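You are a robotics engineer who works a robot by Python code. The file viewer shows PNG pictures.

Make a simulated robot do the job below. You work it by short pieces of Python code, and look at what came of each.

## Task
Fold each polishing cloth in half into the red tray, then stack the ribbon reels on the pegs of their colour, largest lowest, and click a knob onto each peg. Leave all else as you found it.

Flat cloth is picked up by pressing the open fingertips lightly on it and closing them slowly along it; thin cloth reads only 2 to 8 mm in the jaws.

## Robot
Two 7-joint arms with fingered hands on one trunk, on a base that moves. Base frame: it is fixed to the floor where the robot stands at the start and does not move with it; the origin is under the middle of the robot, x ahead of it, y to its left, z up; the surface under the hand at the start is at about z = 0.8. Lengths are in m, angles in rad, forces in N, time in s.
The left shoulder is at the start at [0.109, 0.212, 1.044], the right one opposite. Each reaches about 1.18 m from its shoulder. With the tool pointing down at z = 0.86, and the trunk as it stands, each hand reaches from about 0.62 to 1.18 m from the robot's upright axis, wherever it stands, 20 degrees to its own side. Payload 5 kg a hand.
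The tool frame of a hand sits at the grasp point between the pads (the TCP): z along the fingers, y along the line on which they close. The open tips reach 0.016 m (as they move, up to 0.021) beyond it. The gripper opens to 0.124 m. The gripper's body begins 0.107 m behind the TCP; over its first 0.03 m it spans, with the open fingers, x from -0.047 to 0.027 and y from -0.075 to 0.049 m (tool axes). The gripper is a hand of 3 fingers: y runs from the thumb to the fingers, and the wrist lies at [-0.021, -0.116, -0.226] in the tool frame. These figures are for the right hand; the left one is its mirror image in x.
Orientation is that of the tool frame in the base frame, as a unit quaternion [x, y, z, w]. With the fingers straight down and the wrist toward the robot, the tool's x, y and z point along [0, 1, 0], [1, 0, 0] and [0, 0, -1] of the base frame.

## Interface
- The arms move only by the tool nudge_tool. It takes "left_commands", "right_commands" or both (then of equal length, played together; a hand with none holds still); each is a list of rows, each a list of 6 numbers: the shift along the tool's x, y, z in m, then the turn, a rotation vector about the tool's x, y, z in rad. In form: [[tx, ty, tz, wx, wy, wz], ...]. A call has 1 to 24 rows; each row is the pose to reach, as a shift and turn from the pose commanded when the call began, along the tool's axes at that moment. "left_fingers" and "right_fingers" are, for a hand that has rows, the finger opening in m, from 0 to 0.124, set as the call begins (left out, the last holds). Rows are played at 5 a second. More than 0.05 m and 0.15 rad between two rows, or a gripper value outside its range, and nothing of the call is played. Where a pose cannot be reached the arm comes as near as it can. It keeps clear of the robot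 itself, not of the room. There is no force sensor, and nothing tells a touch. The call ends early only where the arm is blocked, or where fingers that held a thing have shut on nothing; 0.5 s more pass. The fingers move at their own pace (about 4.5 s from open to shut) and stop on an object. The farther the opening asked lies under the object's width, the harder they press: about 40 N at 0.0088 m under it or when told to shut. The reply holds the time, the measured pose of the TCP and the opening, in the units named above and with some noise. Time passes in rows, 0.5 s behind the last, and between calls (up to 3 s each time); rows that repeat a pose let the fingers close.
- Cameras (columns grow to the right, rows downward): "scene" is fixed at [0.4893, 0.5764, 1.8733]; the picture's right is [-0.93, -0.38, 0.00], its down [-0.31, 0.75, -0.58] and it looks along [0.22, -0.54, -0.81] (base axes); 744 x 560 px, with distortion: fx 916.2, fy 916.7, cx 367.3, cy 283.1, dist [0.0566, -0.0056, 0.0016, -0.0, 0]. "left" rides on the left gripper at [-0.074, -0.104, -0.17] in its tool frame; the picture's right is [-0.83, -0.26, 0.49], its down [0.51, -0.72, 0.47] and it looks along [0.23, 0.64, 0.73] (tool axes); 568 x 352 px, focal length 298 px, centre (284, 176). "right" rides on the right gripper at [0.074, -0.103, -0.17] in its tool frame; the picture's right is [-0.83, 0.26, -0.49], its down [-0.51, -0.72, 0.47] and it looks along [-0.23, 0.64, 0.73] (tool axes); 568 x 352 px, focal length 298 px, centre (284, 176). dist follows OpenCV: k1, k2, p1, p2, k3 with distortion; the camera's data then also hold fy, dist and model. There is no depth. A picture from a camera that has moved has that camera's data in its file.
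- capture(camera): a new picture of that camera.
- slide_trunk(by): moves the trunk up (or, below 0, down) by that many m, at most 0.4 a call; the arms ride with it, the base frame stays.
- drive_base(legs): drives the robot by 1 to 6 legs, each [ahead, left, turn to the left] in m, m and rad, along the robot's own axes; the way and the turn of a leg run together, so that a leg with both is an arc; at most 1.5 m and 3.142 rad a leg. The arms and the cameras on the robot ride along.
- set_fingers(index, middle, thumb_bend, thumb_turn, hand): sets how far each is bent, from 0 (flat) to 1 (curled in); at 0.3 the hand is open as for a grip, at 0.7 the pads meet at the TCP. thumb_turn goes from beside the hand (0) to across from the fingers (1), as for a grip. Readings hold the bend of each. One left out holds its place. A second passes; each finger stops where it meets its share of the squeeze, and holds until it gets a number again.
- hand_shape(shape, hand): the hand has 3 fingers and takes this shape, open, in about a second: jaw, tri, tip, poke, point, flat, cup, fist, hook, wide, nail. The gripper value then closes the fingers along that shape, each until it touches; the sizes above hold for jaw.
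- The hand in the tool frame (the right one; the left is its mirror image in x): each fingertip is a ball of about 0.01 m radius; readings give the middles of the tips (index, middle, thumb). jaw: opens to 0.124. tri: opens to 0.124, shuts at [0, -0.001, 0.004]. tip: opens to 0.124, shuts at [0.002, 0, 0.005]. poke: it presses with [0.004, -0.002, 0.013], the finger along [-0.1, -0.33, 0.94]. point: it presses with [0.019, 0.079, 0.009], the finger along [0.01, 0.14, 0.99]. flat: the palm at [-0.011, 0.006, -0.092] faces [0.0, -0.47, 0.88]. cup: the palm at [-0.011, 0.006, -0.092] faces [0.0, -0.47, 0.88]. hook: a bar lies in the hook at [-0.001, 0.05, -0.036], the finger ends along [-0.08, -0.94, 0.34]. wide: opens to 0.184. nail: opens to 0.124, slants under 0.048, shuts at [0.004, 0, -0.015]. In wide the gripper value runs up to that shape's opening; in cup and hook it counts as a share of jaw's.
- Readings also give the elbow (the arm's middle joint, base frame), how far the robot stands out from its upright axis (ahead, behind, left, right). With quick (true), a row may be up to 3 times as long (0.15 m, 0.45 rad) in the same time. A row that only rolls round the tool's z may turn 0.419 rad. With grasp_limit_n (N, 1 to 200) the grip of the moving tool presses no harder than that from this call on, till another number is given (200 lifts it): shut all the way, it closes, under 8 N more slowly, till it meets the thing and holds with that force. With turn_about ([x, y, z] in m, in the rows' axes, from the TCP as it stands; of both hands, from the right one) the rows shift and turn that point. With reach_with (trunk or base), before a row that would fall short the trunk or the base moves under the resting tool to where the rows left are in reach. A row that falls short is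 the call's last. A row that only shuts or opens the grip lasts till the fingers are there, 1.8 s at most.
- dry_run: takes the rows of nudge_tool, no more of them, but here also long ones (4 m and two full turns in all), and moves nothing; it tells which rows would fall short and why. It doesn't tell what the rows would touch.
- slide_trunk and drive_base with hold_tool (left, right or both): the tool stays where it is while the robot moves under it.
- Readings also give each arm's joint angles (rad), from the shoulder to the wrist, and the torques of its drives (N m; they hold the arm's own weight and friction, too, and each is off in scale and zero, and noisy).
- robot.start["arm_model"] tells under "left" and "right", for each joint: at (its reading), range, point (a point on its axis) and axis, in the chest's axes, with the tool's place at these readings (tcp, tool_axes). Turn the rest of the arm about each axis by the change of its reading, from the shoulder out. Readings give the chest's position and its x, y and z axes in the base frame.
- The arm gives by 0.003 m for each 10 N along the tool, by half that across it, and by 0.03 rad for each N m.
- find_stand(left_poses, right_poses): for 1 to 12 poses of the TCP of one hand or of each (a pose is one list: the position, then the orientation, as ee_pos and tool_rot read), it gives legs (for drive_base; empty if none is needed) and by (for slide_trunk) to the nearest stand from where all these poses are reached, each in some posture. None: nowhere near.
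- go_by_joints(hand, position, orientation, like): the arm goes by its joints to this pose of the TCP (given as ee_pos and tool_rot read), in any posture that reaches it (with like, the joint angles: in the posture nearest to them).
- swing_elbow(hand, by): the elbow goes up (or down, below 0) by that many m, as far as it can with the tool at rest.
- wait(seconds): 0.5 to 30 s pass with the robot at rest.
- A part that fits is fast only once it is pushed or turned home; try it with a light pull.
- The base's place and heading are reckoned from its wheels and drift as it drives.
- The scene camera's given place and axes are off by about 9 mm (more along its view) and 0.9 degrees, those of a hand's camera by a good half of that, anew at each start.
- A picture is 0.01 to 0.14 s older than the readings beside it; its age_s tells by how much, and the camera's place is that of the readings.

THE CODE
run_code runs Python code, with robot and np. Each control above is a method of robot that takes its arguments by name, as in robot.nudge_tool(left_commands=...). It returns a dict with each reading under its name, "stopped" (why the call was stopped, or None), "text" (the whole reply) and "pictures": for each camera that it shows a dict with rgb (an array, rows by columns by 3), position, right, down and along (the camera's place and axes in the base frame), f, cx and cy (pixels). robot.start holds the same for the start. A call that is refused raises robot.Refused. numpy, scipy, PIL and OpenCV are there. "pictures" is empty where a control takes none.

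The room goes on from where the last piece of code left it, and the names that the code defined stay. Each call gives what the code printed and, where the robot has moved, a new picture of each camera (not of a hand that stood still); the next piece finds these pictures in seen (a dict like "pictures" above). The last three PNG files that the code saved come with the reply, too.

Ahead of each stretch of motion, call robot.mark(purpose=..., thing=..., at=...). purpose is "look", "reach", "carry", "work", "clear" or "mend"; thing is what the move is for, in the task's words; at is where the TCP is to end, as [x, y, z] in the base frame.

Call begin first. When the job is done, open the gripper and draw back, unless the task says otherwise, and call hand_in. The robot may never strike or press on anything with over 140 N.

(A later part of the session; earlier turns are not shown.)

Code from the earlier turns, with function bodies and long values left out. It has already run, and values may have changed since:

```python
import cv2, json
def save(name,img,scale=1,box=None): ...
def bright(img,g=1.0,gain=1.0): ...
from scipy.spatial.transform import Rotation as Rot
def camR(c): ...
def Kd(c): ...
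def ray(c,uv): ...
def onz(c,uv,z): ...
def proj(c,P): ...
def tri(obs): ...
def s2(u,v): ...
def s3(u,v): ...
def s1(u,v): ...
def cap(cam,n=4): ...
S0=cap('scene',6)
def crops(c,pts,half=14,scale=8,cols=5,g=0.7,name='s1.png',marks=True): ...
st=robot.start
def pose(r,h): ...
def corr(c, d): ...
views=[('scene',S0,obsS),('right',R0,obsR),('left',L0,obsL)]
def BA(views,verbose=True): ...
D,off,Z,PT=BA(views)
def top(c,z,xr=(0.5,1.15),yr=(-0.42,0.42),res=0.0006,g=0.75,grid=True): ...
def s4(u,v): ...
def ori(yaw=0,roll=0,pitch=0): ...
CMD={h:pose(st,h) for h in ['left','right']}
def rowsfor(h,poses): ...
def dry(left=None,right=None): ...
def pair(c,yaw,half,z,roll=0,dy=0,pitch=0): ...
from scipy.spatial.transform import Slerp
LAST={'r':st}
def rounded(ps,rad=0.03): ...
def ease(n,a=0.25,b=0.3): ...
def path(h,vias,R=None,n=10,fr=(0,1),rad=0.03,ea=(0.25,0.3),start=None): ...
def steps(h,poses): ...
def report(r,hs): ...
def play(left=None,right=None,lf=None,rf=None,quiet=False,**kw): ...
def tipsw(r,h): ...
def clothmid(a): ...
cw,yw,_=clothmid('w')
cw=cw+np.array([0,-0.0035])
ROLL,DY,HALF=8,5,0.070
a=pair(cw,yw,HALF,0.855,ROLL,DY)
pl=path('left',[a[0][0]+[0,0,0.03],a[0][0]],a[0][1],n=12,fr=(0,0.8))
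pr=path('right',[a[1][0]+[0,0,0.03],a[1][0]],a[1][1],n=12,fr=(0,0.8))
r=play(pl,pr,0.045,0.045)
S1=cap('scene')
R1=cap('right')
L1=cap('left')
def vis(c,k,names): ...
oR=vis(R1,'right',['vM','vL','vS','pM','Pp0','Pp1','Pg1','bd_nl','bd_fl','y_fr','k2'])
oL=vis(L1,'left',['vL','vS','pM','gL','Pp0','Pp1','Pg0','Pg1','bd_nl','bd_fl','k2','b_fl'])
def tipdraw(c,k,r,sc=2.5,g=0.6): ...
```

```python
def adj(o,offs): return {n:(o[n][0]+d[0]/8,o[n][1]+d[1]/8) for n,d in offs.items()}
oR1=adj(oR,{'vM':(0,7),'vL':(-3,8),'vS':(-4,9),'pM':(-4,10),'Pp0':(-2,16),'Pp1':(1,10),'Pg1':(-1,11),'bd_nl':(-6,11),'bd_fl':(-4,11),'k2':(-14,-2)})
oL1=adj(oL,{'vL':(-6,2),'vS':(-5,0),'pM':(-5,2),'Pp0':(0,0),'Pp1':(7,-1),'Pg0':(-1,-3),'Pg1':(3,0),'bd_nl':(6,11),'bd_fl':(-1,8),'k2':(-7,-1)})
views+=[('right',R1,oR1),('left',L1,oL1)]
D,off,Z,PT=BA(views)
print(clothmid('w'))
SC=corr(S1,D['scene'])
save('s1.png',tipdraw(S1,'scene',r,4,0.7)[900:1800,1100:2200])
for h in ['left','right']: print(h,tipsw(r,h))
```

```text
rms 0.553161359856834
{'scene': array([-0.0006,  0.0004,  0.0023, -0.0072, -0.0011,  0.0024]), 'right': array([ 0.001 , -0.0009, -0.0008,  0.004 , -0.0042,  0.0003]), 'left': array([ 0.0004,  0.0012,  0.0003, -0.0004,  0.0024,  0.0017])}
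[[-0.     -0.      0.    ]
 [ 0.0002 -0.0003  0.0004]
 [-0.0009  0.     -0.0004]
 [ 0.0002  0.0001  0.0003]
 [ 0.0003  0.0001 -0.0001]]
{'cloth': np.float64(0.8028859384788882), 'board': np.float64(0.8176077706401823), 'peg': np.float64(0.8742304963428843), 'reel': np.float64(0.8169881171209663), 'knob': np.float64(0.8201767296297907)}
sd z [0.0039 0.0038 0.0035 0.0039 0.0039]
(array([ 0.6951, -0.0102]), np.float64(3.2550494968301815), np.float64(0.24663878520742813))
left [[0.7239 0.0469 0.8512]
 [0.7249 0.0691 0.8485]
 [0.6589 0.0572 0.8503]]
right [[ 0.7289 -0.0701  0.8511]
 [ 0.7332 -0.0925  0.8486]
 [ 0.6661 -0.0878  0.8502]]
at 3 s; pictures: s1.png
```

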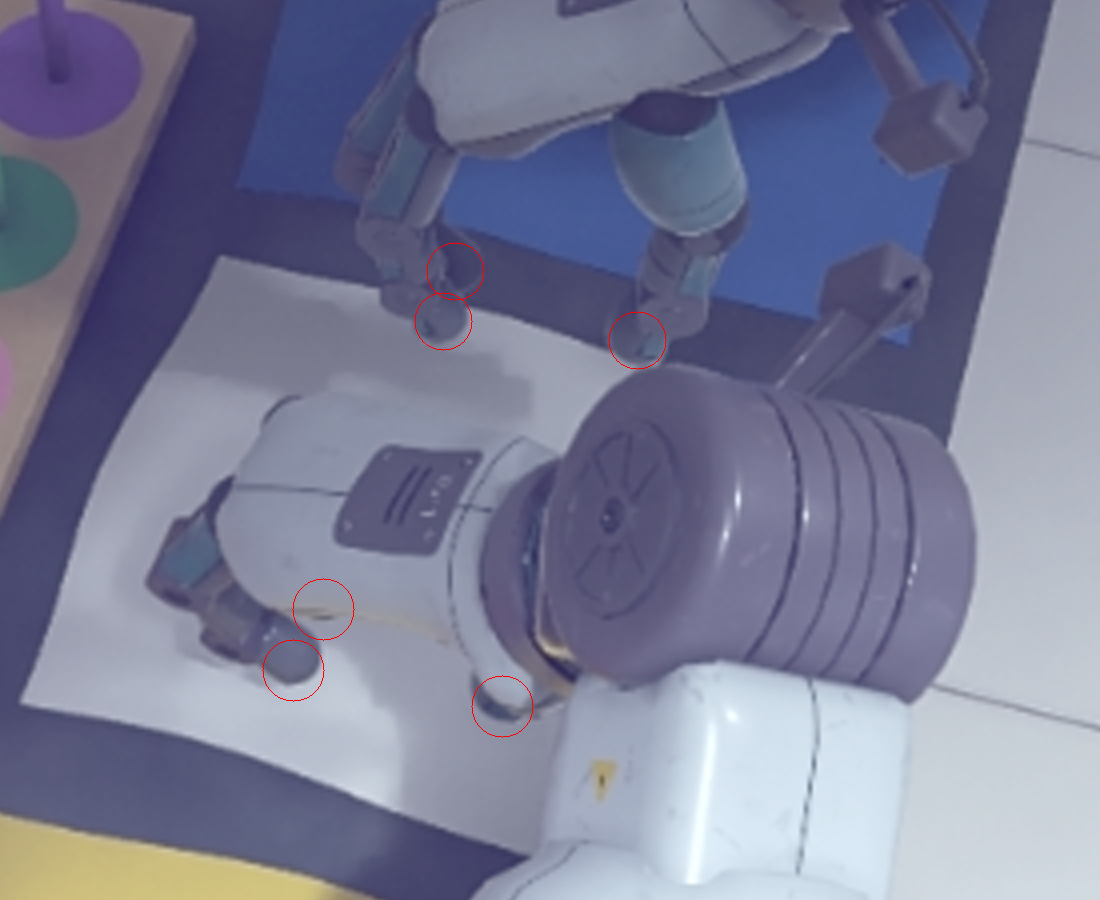

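```python
AM=st['arm_model']
def fk(h,q,r):
    m=AM[h]; T=np.eye(4); pts=[];axs=[]
    for i in range(7):
        p=np.array(m['point'][i]);a=np.array(m['axis'][i]);a=a/np.linalg.norm(a)
        pts.append(T[:3,:3]@p+T[:3,3]);axs.append(T[:3,:3]@a)
        Rj=Rot.from_rotvec(a*(q[i]-m['at'][i])).as_matrix(); Tj=np.eye(4);Tj[:3,:3]=Rj;Tj[:3,3]=p-Rj@p; T=T@Tj
    tcp=T[:3,:3]@np.array(m['tcp'])+T[:3,3]
    C=np.array(r['chest axes']).T; c0=np.array(r['chest position'])
    return c0+C@tcp,[c0+C@p for p in pts],[C@a for a in axs]
def jac(h,r):
    t,ps,ax=fk(h,r[h+'_joint angles'],r)
    return np.array([np.cross(a,t-p) for p,a in zip(ps,ax)])
def force(h,r0,r1):
    J=jac(h,r1); dt=np.array(r1[h+'_joint torques'])-np.array(r0[h+'_joint torques'])
    w=np.array([1,1,1,1,3,3,3.])
    return -np.linalg.lstsq(J*w[:,None],dt*w,rcond=None)[0]
print(fk('left',r['left_joint angles'],r)[0],r['left_ee_pos'],fk('right',r['right_joint angles'],r)[0],r['right_ee_pos'])
print(jac('left',r),jac('right',r))
cw=np.array([0.6955,-0.0135])
def both(c,yaw,z,n,half=None,ea=(0.25,0.4),pitch=0):
    a=pair(c,yaw,half or HALF,z,ROLL,DY,pitch)
    return path('left',[a[0][0]],a[0][1],n=n,ea=ea),path('right',[a[1][0]],a[1][1],n=n,ea=ea)
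ra=play(*both(cw,yw,0.824,4))
rb=play(*both(cw,yw,0.8175,2))
for h in ['left','right']: print(h,force(h,ra,rb))
```

```text
[0.6917 0.0555 0.8552] [0.6923, 0.0563, 0.855] [ 0.6991 -0.083   0.854 ] [0.6996, -0.0832, 0.8546]
[[ 0.1878  0.      0.5832]
 [ 0.1391  0.6049 -0.0708]
 [ 0.1748  0.0748  0.4807]
 [-0.3793 -0.2065  0.1182]
 [-0.2186 -0.0898 -0.0908]
 [ 0.0609 -0.2252  0.0896]
 [ 0.0158 -0.0415  0.0189]] [[ 0.189   0.      0.5906]
 [ 0.1094 -0.6015 -0.0679]
 [ 0.1764 -0.1126  0.4747]
 [-0.3631  0.2241  0.1337]
 [-0.2168  0.1108 -0.0704]
 [-0.0798 -0.2127 -0.1038]
 [ 0.0111  0.0432  0.0186]]
t 4.0 stopped None
left pos [0.6919 0.0559 0.824 ] err mm [ 0.3 -0.5  0. ] rot err [-0.002 -0.002  0.002] w 0.0449
   tips [[-0.0078, 0.0319, 0.005], [0.0146, 0.0322, 0.0046], [0.0006, -0.0334, 0.0046]] bend [0.55, 0.55, 0.56, 1.0] tq [36.65, 5.87, 17.94, 4.23, -1.03, 0.67, 0.0]
right pos [ 0.6998 -0.083   0.8238] err mm [ 0.4  0.4 -0.2] rot err [-0.001  0.001  0.   ] w 0.0452
   tips [[0.0082, 0.0309, 0.0046], [-0.0147, 0.0319, 0.004], [-0.0004, -0.0338, 0.0044]] bend [0.55, 0.56, 0.56, 1.0] tq [33.77, 10.74, 16.49, 7.76, -0.74, -1.2, 0.36]
t 4.8 stopped None
left pos [0.6917 0.0568 0.8166] err mm [ 0.1  0.4 -0.9] rot err [-0.002 -0.002  0.002] w 0.0449
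   tips [[-0.0078, 0.0319, 0.005], [0.0146, 0.0322, 0.0046], [0.0006, -0.0334, 0.0046]] bend [0.55, 0.55, 0.56, 1.0] tq [36.48, 5.88, 17.91, 4.52, -1.06, 0.84, -0.03]
right pos [ 0.6994 -0.083   0.8166] err mm [-0.   0.4 -0.9] rot err [-0.002  0.003 -0.002] w 0.0452
   tips [[0.0082, 0.0309, 0.0046], [-0.0147, 0.0319, 0.004], [-0.0004, -0.0338, 0.0044]] bend [0.55, 0.56, 0.56, 1.0] tq [33.68, 10.18, 16.44, 7.49, -0.82, -1.24, 0.32]
left [-0.165   0.4255  0.0655]
right [-0.6634 -0.4998  0.4423]
at 5 s; pictures: scene, right, left
```

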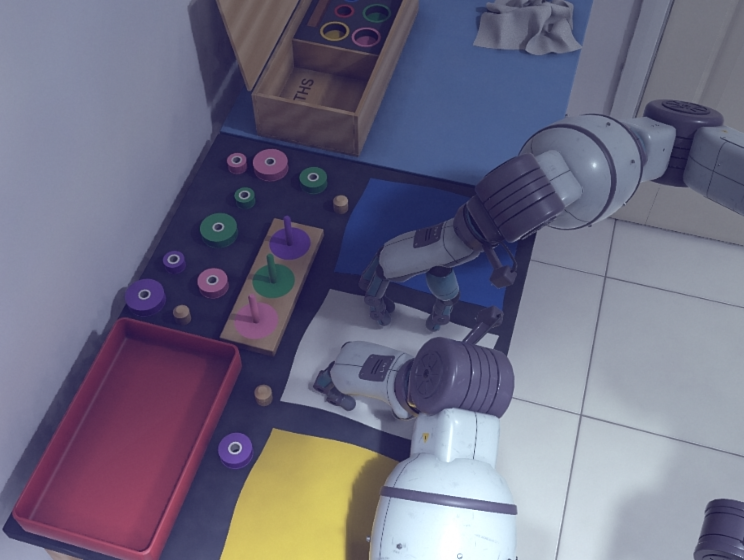

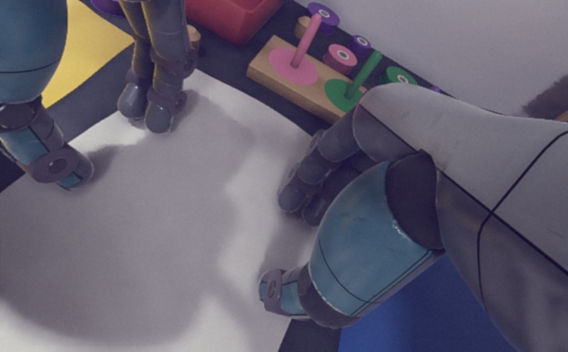

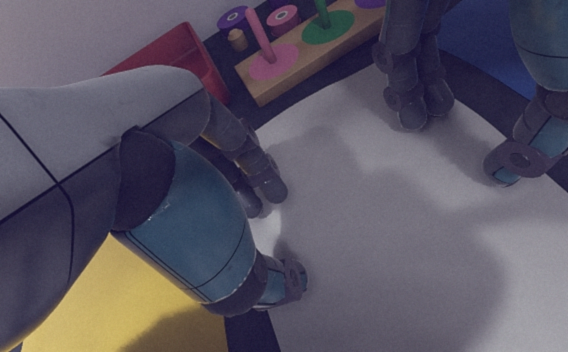

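```python
rc=play(*both(cw,yw,0.8135,2))
for h in ['left','right']: print(h,force(h,rb,rc))
c=rc['pictures']
save('s1.png',np.vstack([tipdraw(c['right'],'right',rc,2.2),tipdraw(c['left'],'left',rc,2.2,0.5)]))
```

```text
t 5.5 stopped None
left pos [0.6917 0.056  0.8137] err mm [ 0.1 -0.4  0.2] rot err [-0.002 -0.002  0.002] w 0.0449
   tips [[-0.0078, 0.0319, 0.005], [0.0146, 0.0322, 0.0046], [0.0006, -0.0334, 0.0046]] bend [0.55, 0.55, 0.56, 1.0] tq [36.41, 5.44, 17.65, 4.35, -0.98, 0.72, 0.01]
right pos [ 0.6996 -0.0834  0.8144] err mm [ 0.2 -0.   0.9] rot err [-0.003 -0.002 -0.001] w 0.0452
   tips [[0.0082, 0.0309, 0.0046], [-0.0147, 0.0319, 0.004], [-0.0004, -0.0338, 0.0044]] bend [0.55, 0.56, 0.56, 1.0] tq [31.25, 11.1, 14.42, 7.91, -0.48, -0.96, 0.25]
left [0.1573 0.1113 0.356 ]
right [0.9312 0.1101 3.3291]
Traceback (most recent call last):
  File "code11", line 5, in <module>
    save('s1.png',np.vstack([tipdraw(c['right'],'right',rc,2.2),tipdraw(c['left'],'left',rc,2.2,0.5)]))
                                     ~^^^^^^^^^
KeyError: 'right'
at 6 s; pictures: scene, left
```

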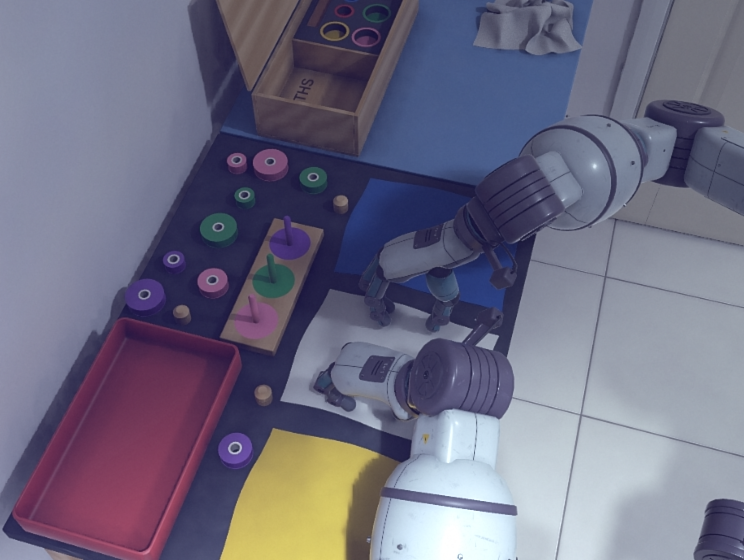

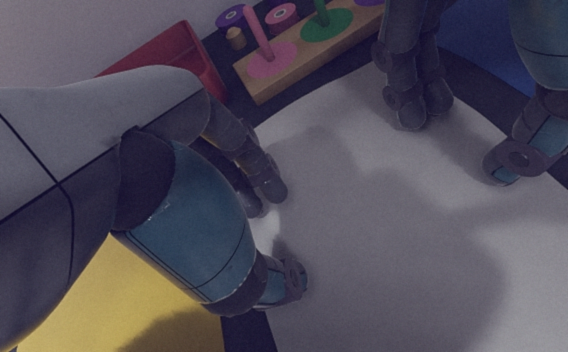

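```python
def dz(h,d,n=1): 
    p,R=CMD[h]; return [(p+np.array([0,0,d*(i+1)/n]),R) for i in range(n)]
rd=play(dz('left',-0.003),dz('right',-0.0015))
for h in ['left','right']: print(h,force(h,rb,rd))
Rc=cap('right',3);Lc=cap('left',3)
save('s1.png',np.vstack([tipdraw(Rc,'right',rd,2.2),tipdraw(Lc,'left',rd,2.2,0.5)]))
```

```text
t 6.2 stopped None
left pos [0.6916 0.0561 0.8128] err mm [ 0.  -0.3  2.3] rot err [-0.001 -0.006  0.002] w 0.0452
   tips [[-0.0078, 0.0319, 0.005], [0.0151, 0.0324, 0.004], [0.0006, -0.0334, 0.0046]] bend [0.55, 0.56, 0.56, 1.0] tq [33.17, 6.57, 15.73, 4.85, -0.4, 0.47, -0.01]
right pos [ 0.6998 -0.0834  0.8139] err mm [ 0.4 -0.   1.9] rot err [-0.005 -0.003  0.   ] w 0.0455
   tips [[0.0082, 0.0309, 0.0046], [-0.0157, 0.0319, 0.0037], [-0.0004, -0.0338, 0.0044]] bend [0.55, 0.56, 0.56, 1.0] tq [29.93, 11.78, 13.02, 7.07, -0.16, -0.49, 0.3]
left [ 1.4341 -0.0489  4.3053]
right [1.4289 0.8159 5.921 ]
at 6 s; pictures: scene, s1.png
```

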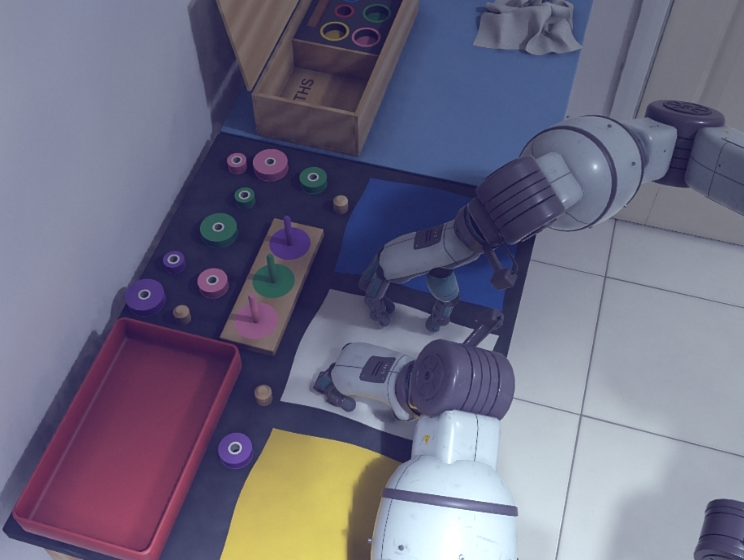

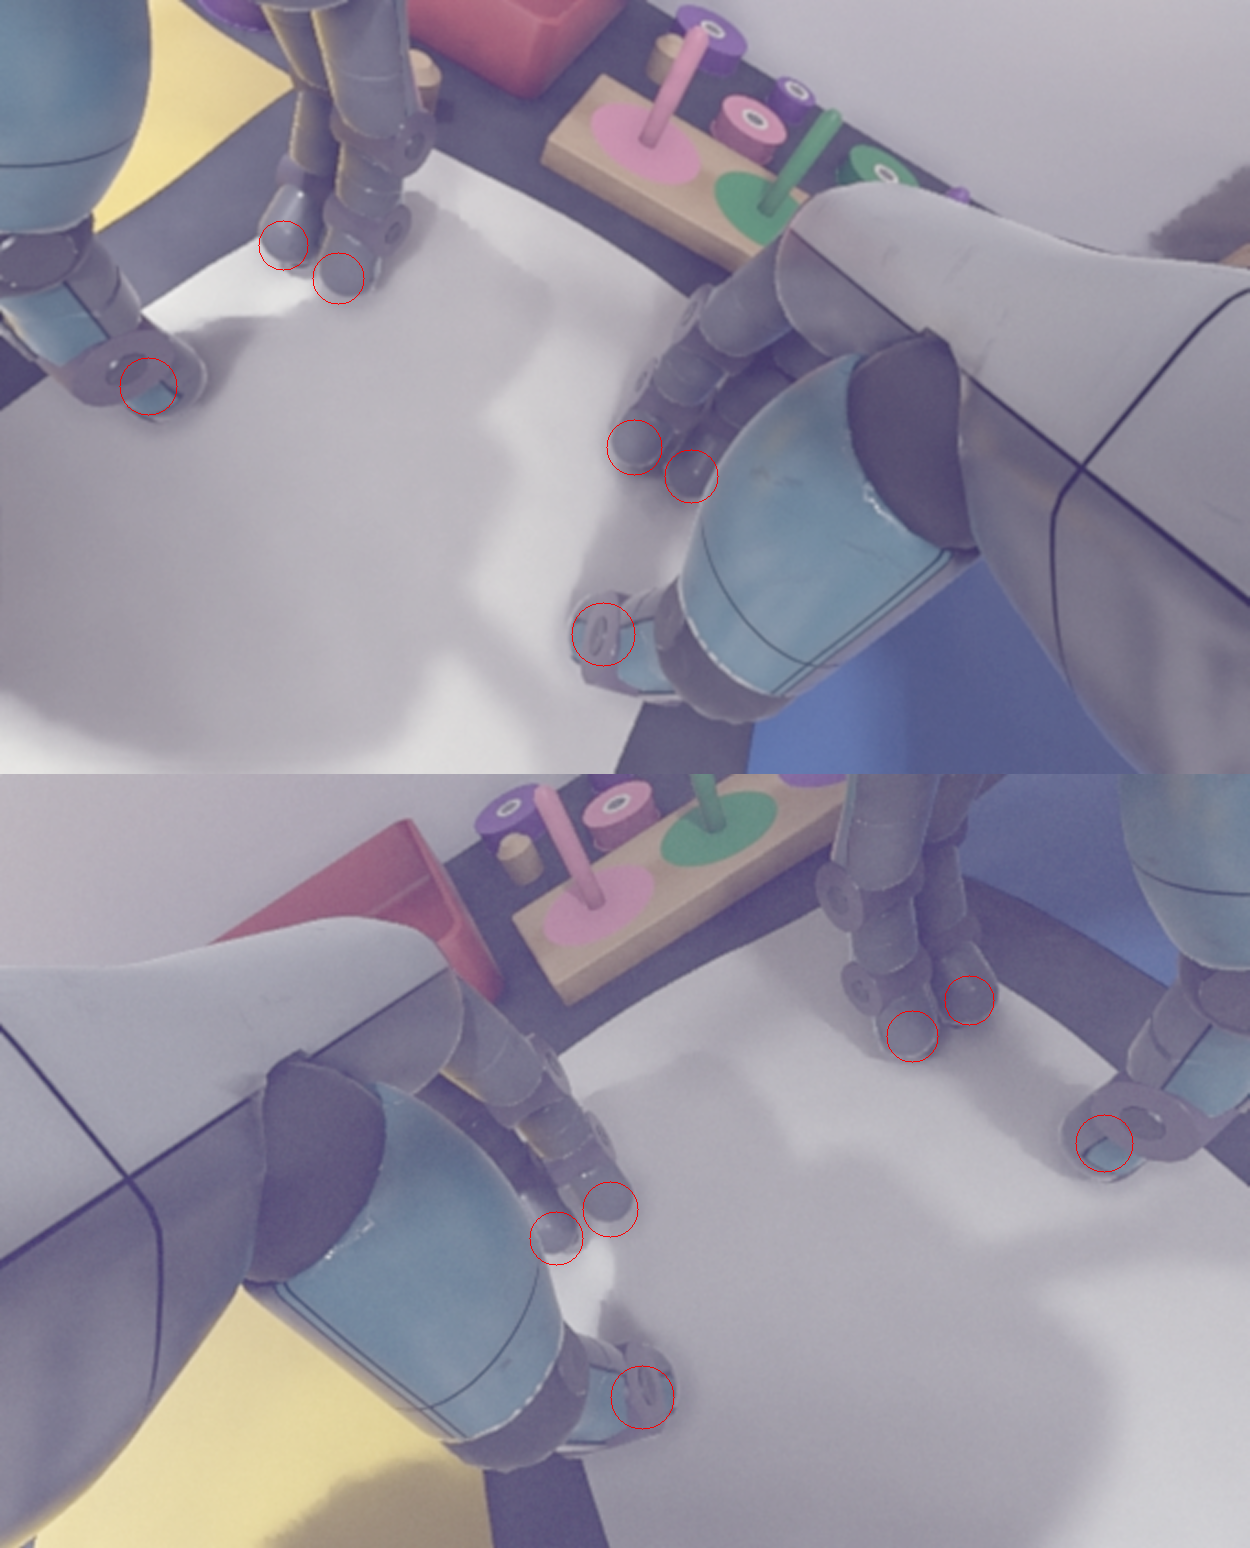

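```python
robot.mark(purpose='work',thing='white polishing cloth',at=[float(x) for x in CMD['right'][0]])
re=play(dz('left',-0.0005),dz('right',0.0),0.018,0.018)
for h in ['left','right']: print(h,force(h,rb,re))
Rc=cap('right',2);Lc=cap('left',2)
save('s1.png',np.vstack([cv2.resize(bright(Rc['rgb'],.7),None,fx=2,fy=2),cv2.resize(bright(Lc['rgb'],.55),None,fx=2,fy=2)]))
```

```text
t 7.9 stopped None
left pos [0.6913 0.0562 0.8128] err mm [-0.3 -0.2  2.8] rot err [-0.001 -0.006  0.002] w 0.0178
   tips [[-0.0085, 0.0172, 0.005], [0.0151, 0.0224, 0.0051], [0.0, -0.0171, 0.0027]] bend [0.66, 0.62, 0.65, 1.0] tq [32.65, 5.33, 14.64, 4.57, 0.04, 0.17, -0.14]
right pos [ 0.6982 -0.0841  0.8133] err mm [-1.2 -0.7  1.3] rot err [-0.004  0.001 -0.001] w 0.0155
   tips [[0.0078, 0.0178, 0.0049], [-0.0154, 0.0159, 0.004], [-0.0009, -0.0183, 0.0041]] bend [0.65, 0.67, 0.65, 1.0] tq [31.58, 10.03, 14.37, 5.95, -0.98, -1.1, 0.34]
left [2.5429 0.4025 5.6694]
right [-2.7014 -0.9967  4.9135]
at 8 s; pictures: scene, right, left, s1.png
```

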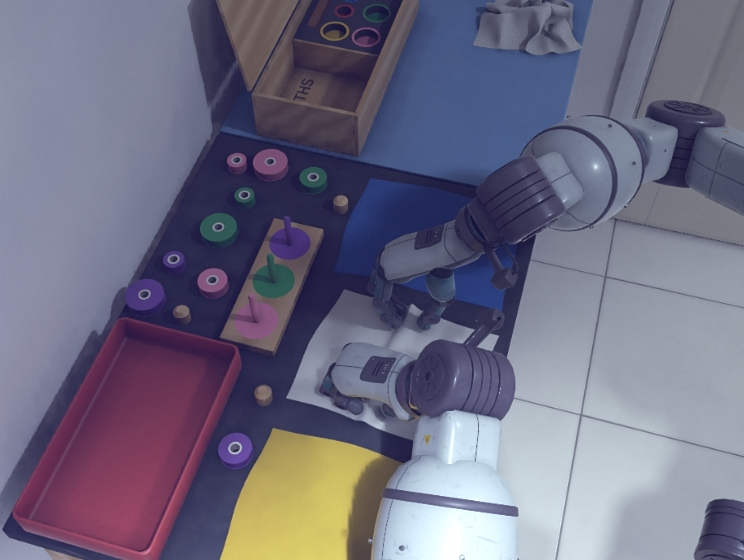

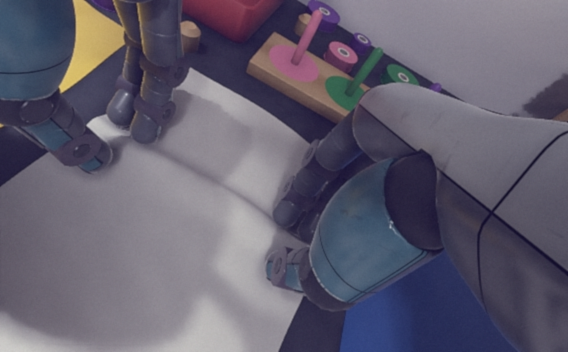

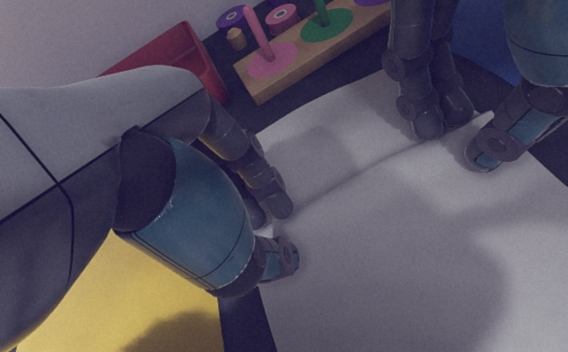

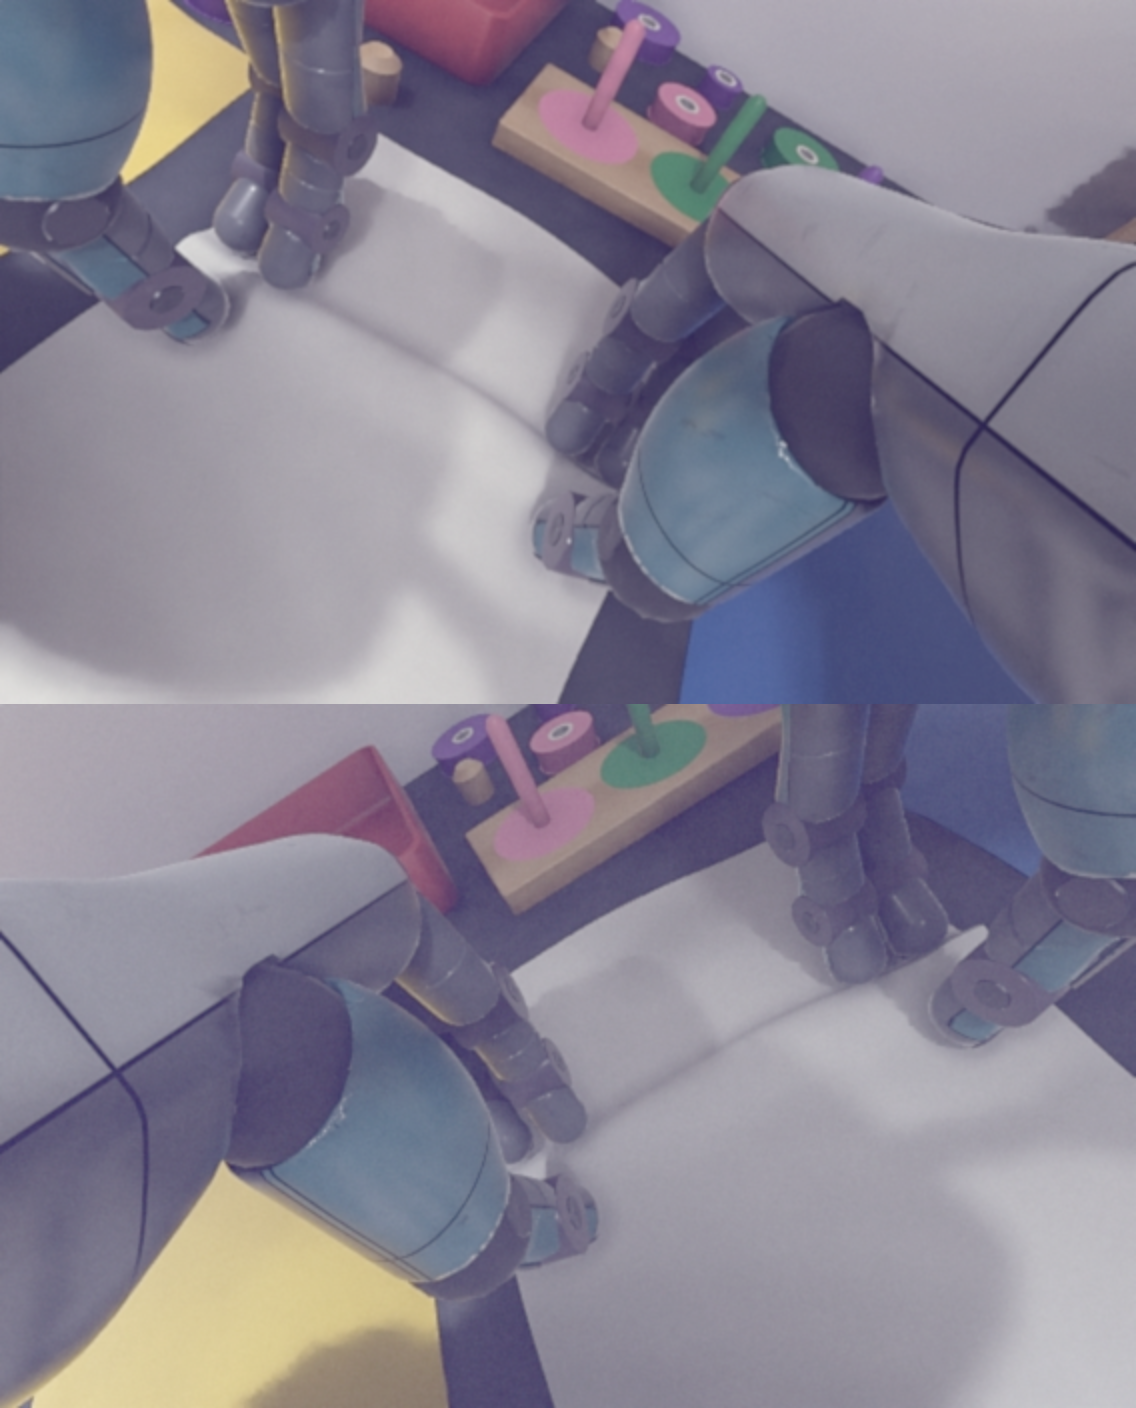

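```python
S2=cap('scene',3)
def topS(c,z,xr,yr,res=0.0004,g=0.75): return top(corr(c,D['scene']),z,xr,yr,res,g)
save('s1.png',np.hstack([topS(S0,0.802,(0.54,0.86),(-0.15,0.12)),topS(S2,0.802,(0.54,0.86),(-0.15,0.12))]))
```

```text
at 8 s; pictures: s1.png
```

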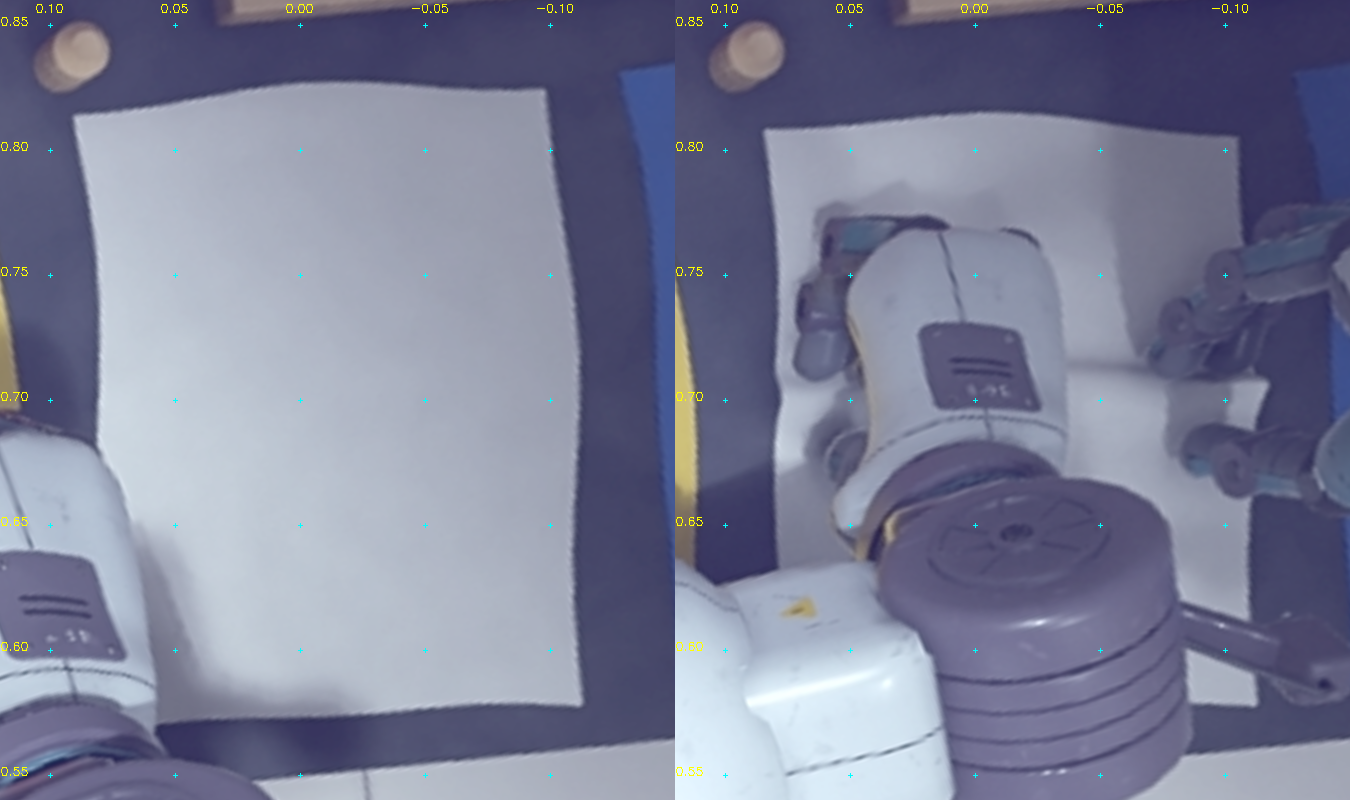

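```python
def dxy(h,d,n=1,R=None):
    p,R0_=CMD[h]; return path(h,[p+np.array(d)],R,n=n)
robot.mark(purpose='work',thing='white polishing cloth',at=[float(x) for x in CMD['right'][0]+[-0.018,0,0]])
rf=play(dxy('left',[-0.013,-0.0007,0],4),dxy('right',[-0.013,-0.0007,0],4))
for h in ['left','right']: print(h,force(h,rb,rf))
S3=cap('scene',3);Rc=cap('right',2);Lc=cap('left',2)
save('s1.png',np.hstack([topS(S2,0.802,(0.54,0.86),(-0.15,0.12)),topS(S3,0.802,(0.54,0.86),(-0.15,0.12))]))
save('s2.png',np.vstack([cv2.resize(bright(Rc['rgb'],.7),None,fx=2,fy=2),cv2.resize(bright(Lc['rgb'],.55),None,fx=2,fy=2)]))
```

```text
t 9.3 stopped None
left pos [0.6793 0.0556 0.8126] err mm [ 0.7 -0.1  2.6] rot err [-0.001 -0.009 -0.001] w 0.0188
   tips [[-0.0081, 0.0184, 0.0048], [0.0169, 0.0169, 0.004], [0.0, -0.0198, 0.0027]] bend [0.65, 0.65, 0.64, 1.0] tq [32.05, 6.01, 14.62, 5.19, 0.39, 0.23, -0.07]
right pos [ 0.6883 -0.0849  0.8163] err mm [ 1.9 -0.8  4.3] rot err [-0.008 -0.013 -0.002] w 0.0198
   tips [[0.0078, 0.0178, 0.0049], [-0.0164, 0.0257, 0.0072], [0.0001, -0.0199, 0.0044]] bend [0.65, 0.58, 0.64, 1.0] tq [25.62, 11.55, 9.66, 7.02, 1.28, 0.36, 0.26]
left [3.8618 0.2032 5.7466]
right [ 5.0866  0.4258 12.0896]
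at 9 s; pictures: scene, right, left, s1.png, s2.png
```

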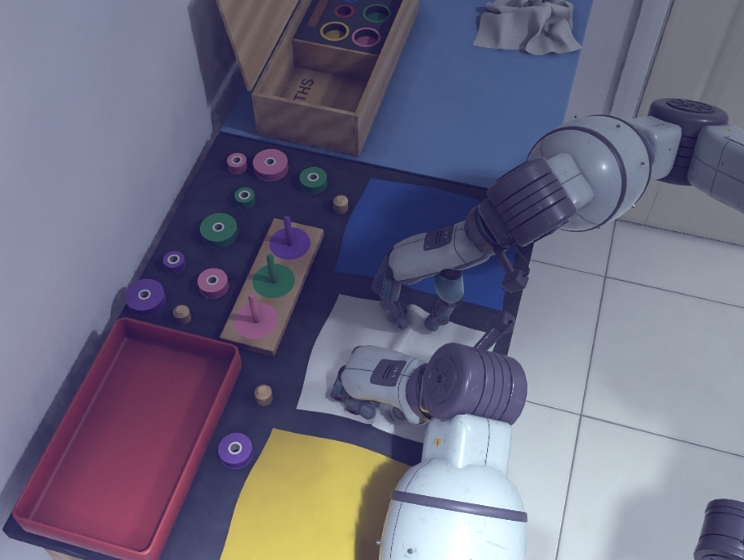

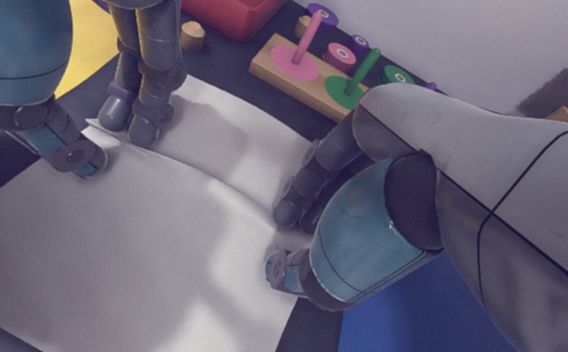

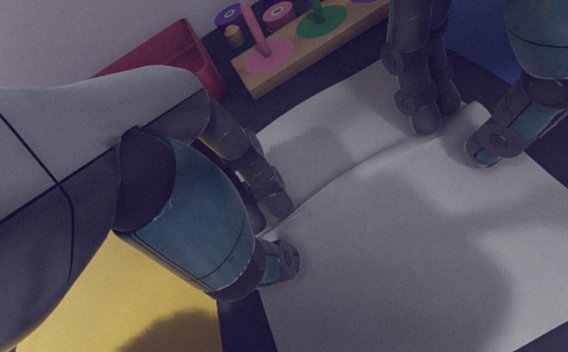

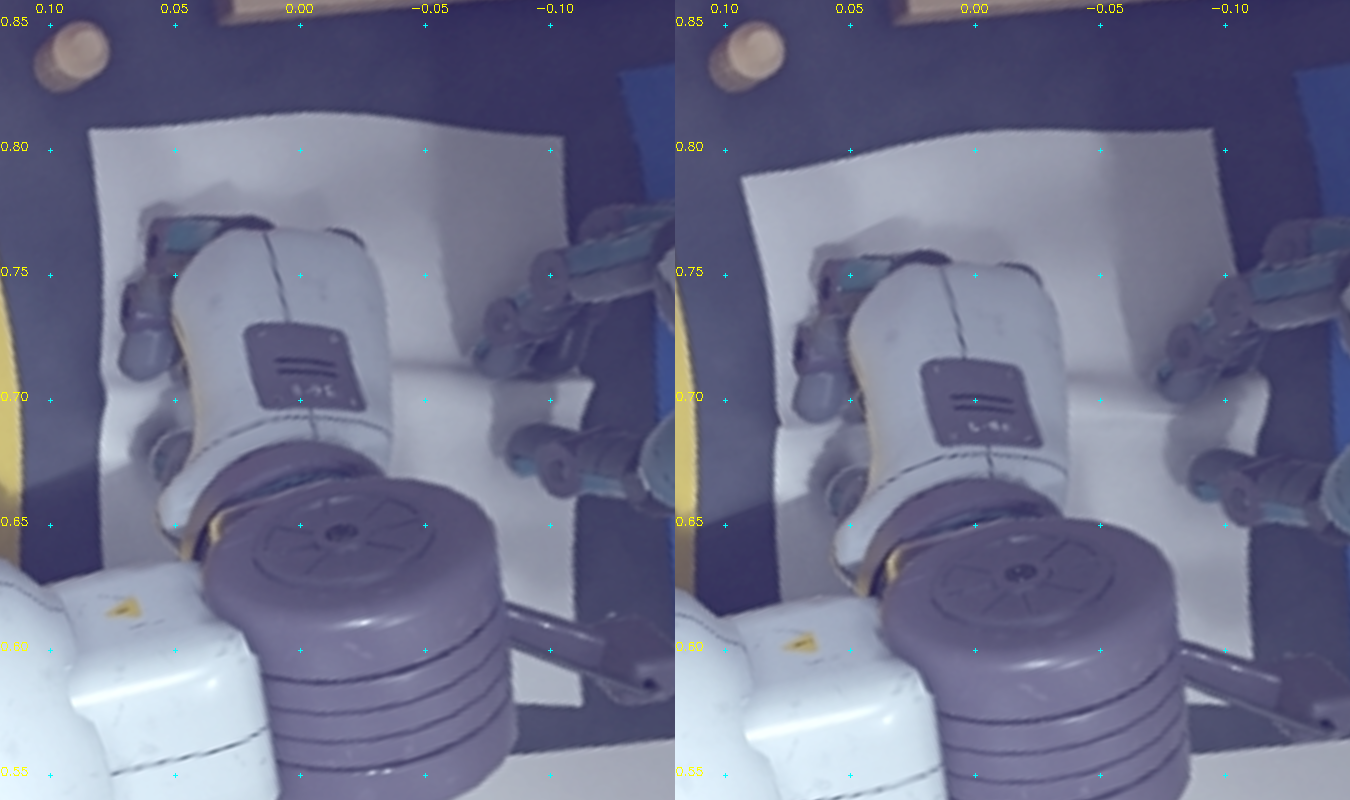

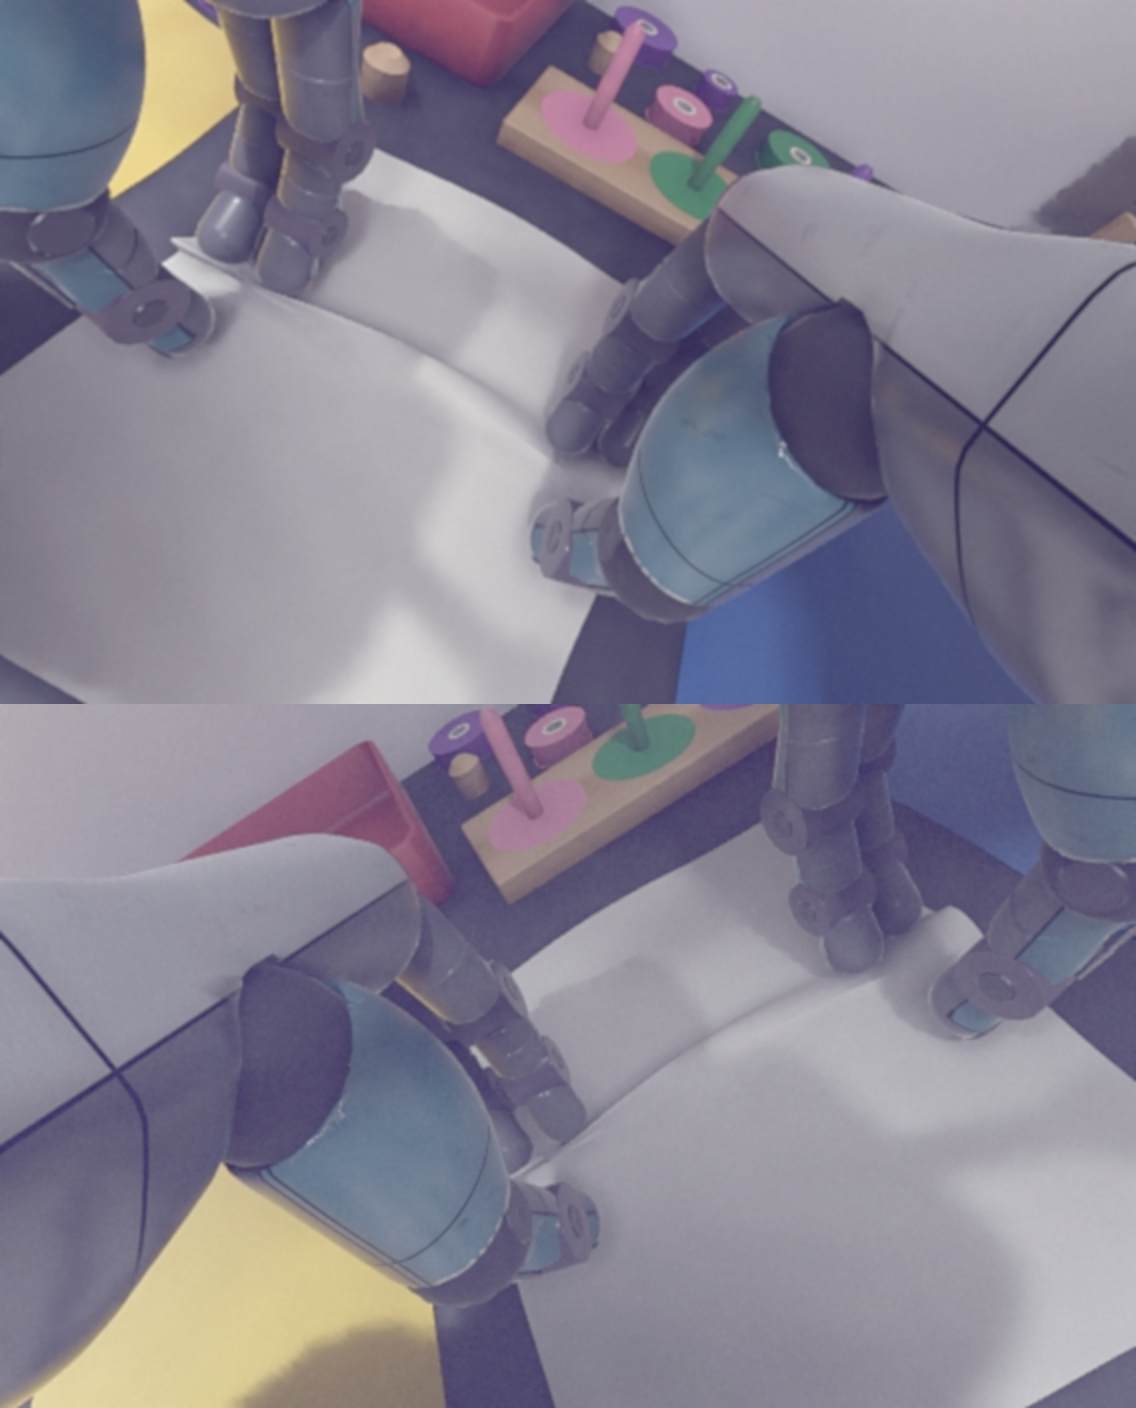

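```python
def pitched(h,deg,yaw):
    a=np.radians(yaw); ax=np.array([-np.sin(a),np.cos(a),0])
    return Rot.from_rotvec(ax*np.radians(deg)).as_matrix()@CMD[h][1]
rg=play(dxy('left',[0,0,0.0],2,pitched('left',-5,yw)),dxy('right',[0,0,0.0],2,pitched('right',-5,yw)))
for h in ['left','right']: print(h,force(h,rb,rg),tipsw(rg,h))
S4=cap('scene',3);Rc=cap('right',2);Lc=cap('left',2)
save('s1.png',np.hstack([topS(S3,0.802,(0.54,0.86),(-0.15,0.12)),topS(S4,0.802,(0.54,0.86),(-0.15,0.12))]))
save('s2.png',np.vstack([cv2.resize(bright(Rc['rgb'],.7),None,fx=2,fy=2),cv2.resize(bright(Lc['rgb'],.55),None,fx=2,fy=2)]))
```

```text
t 10.3 stopped None
left pos [0.6771 0.056  0.8125] err mm [-1.5  0.3  2.5] rot err [-0.001  0.004 -0.003] w 0.0185
   tips [[-0.0081, 0.0184, 0.0048], [0.016, 0.0178, 0.006], [0.0009, -0.019, 0.0035]] bend [0.65, 0.64, 0.64, 1.0] tq [31.11, 5.37, 15.8, 3.58, -0.74, 0.5, -0.02]
right pos [ 0.6861 -0.0845  0.8148] err mm [-0.3 -0.4  2.8] rot err [-0.002  0.003 -0.001] w 0.0178
   tips [[0.0078, 0.0178, 0.0049], [-0.0144, 0.0171, 0.0044], [0.0004, -0.0196, 0.004]] bend [0.65, 0.65, 0.64, 1.0] tq [27.9, 11.23, 12.79, 5.73, -0.64, -0.79, 0.23]
left [-1.8879  1.4568  7.4845] [[0.6954 0.0467 0.8104]
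 [0.696  0.0704 0.8059]
 [0.6585 0.0571 0.8073]]
right [-3.0401 -1.0163  9.5406] [[ 0.7028 -0.0737  0.8124]
 [ 0.7054 -0.0956  0.81  ]
 [ 0.667  -0.0863  0.8093]]
at 10 s; pictures: scene, right, left, s1.png, s2.png
```

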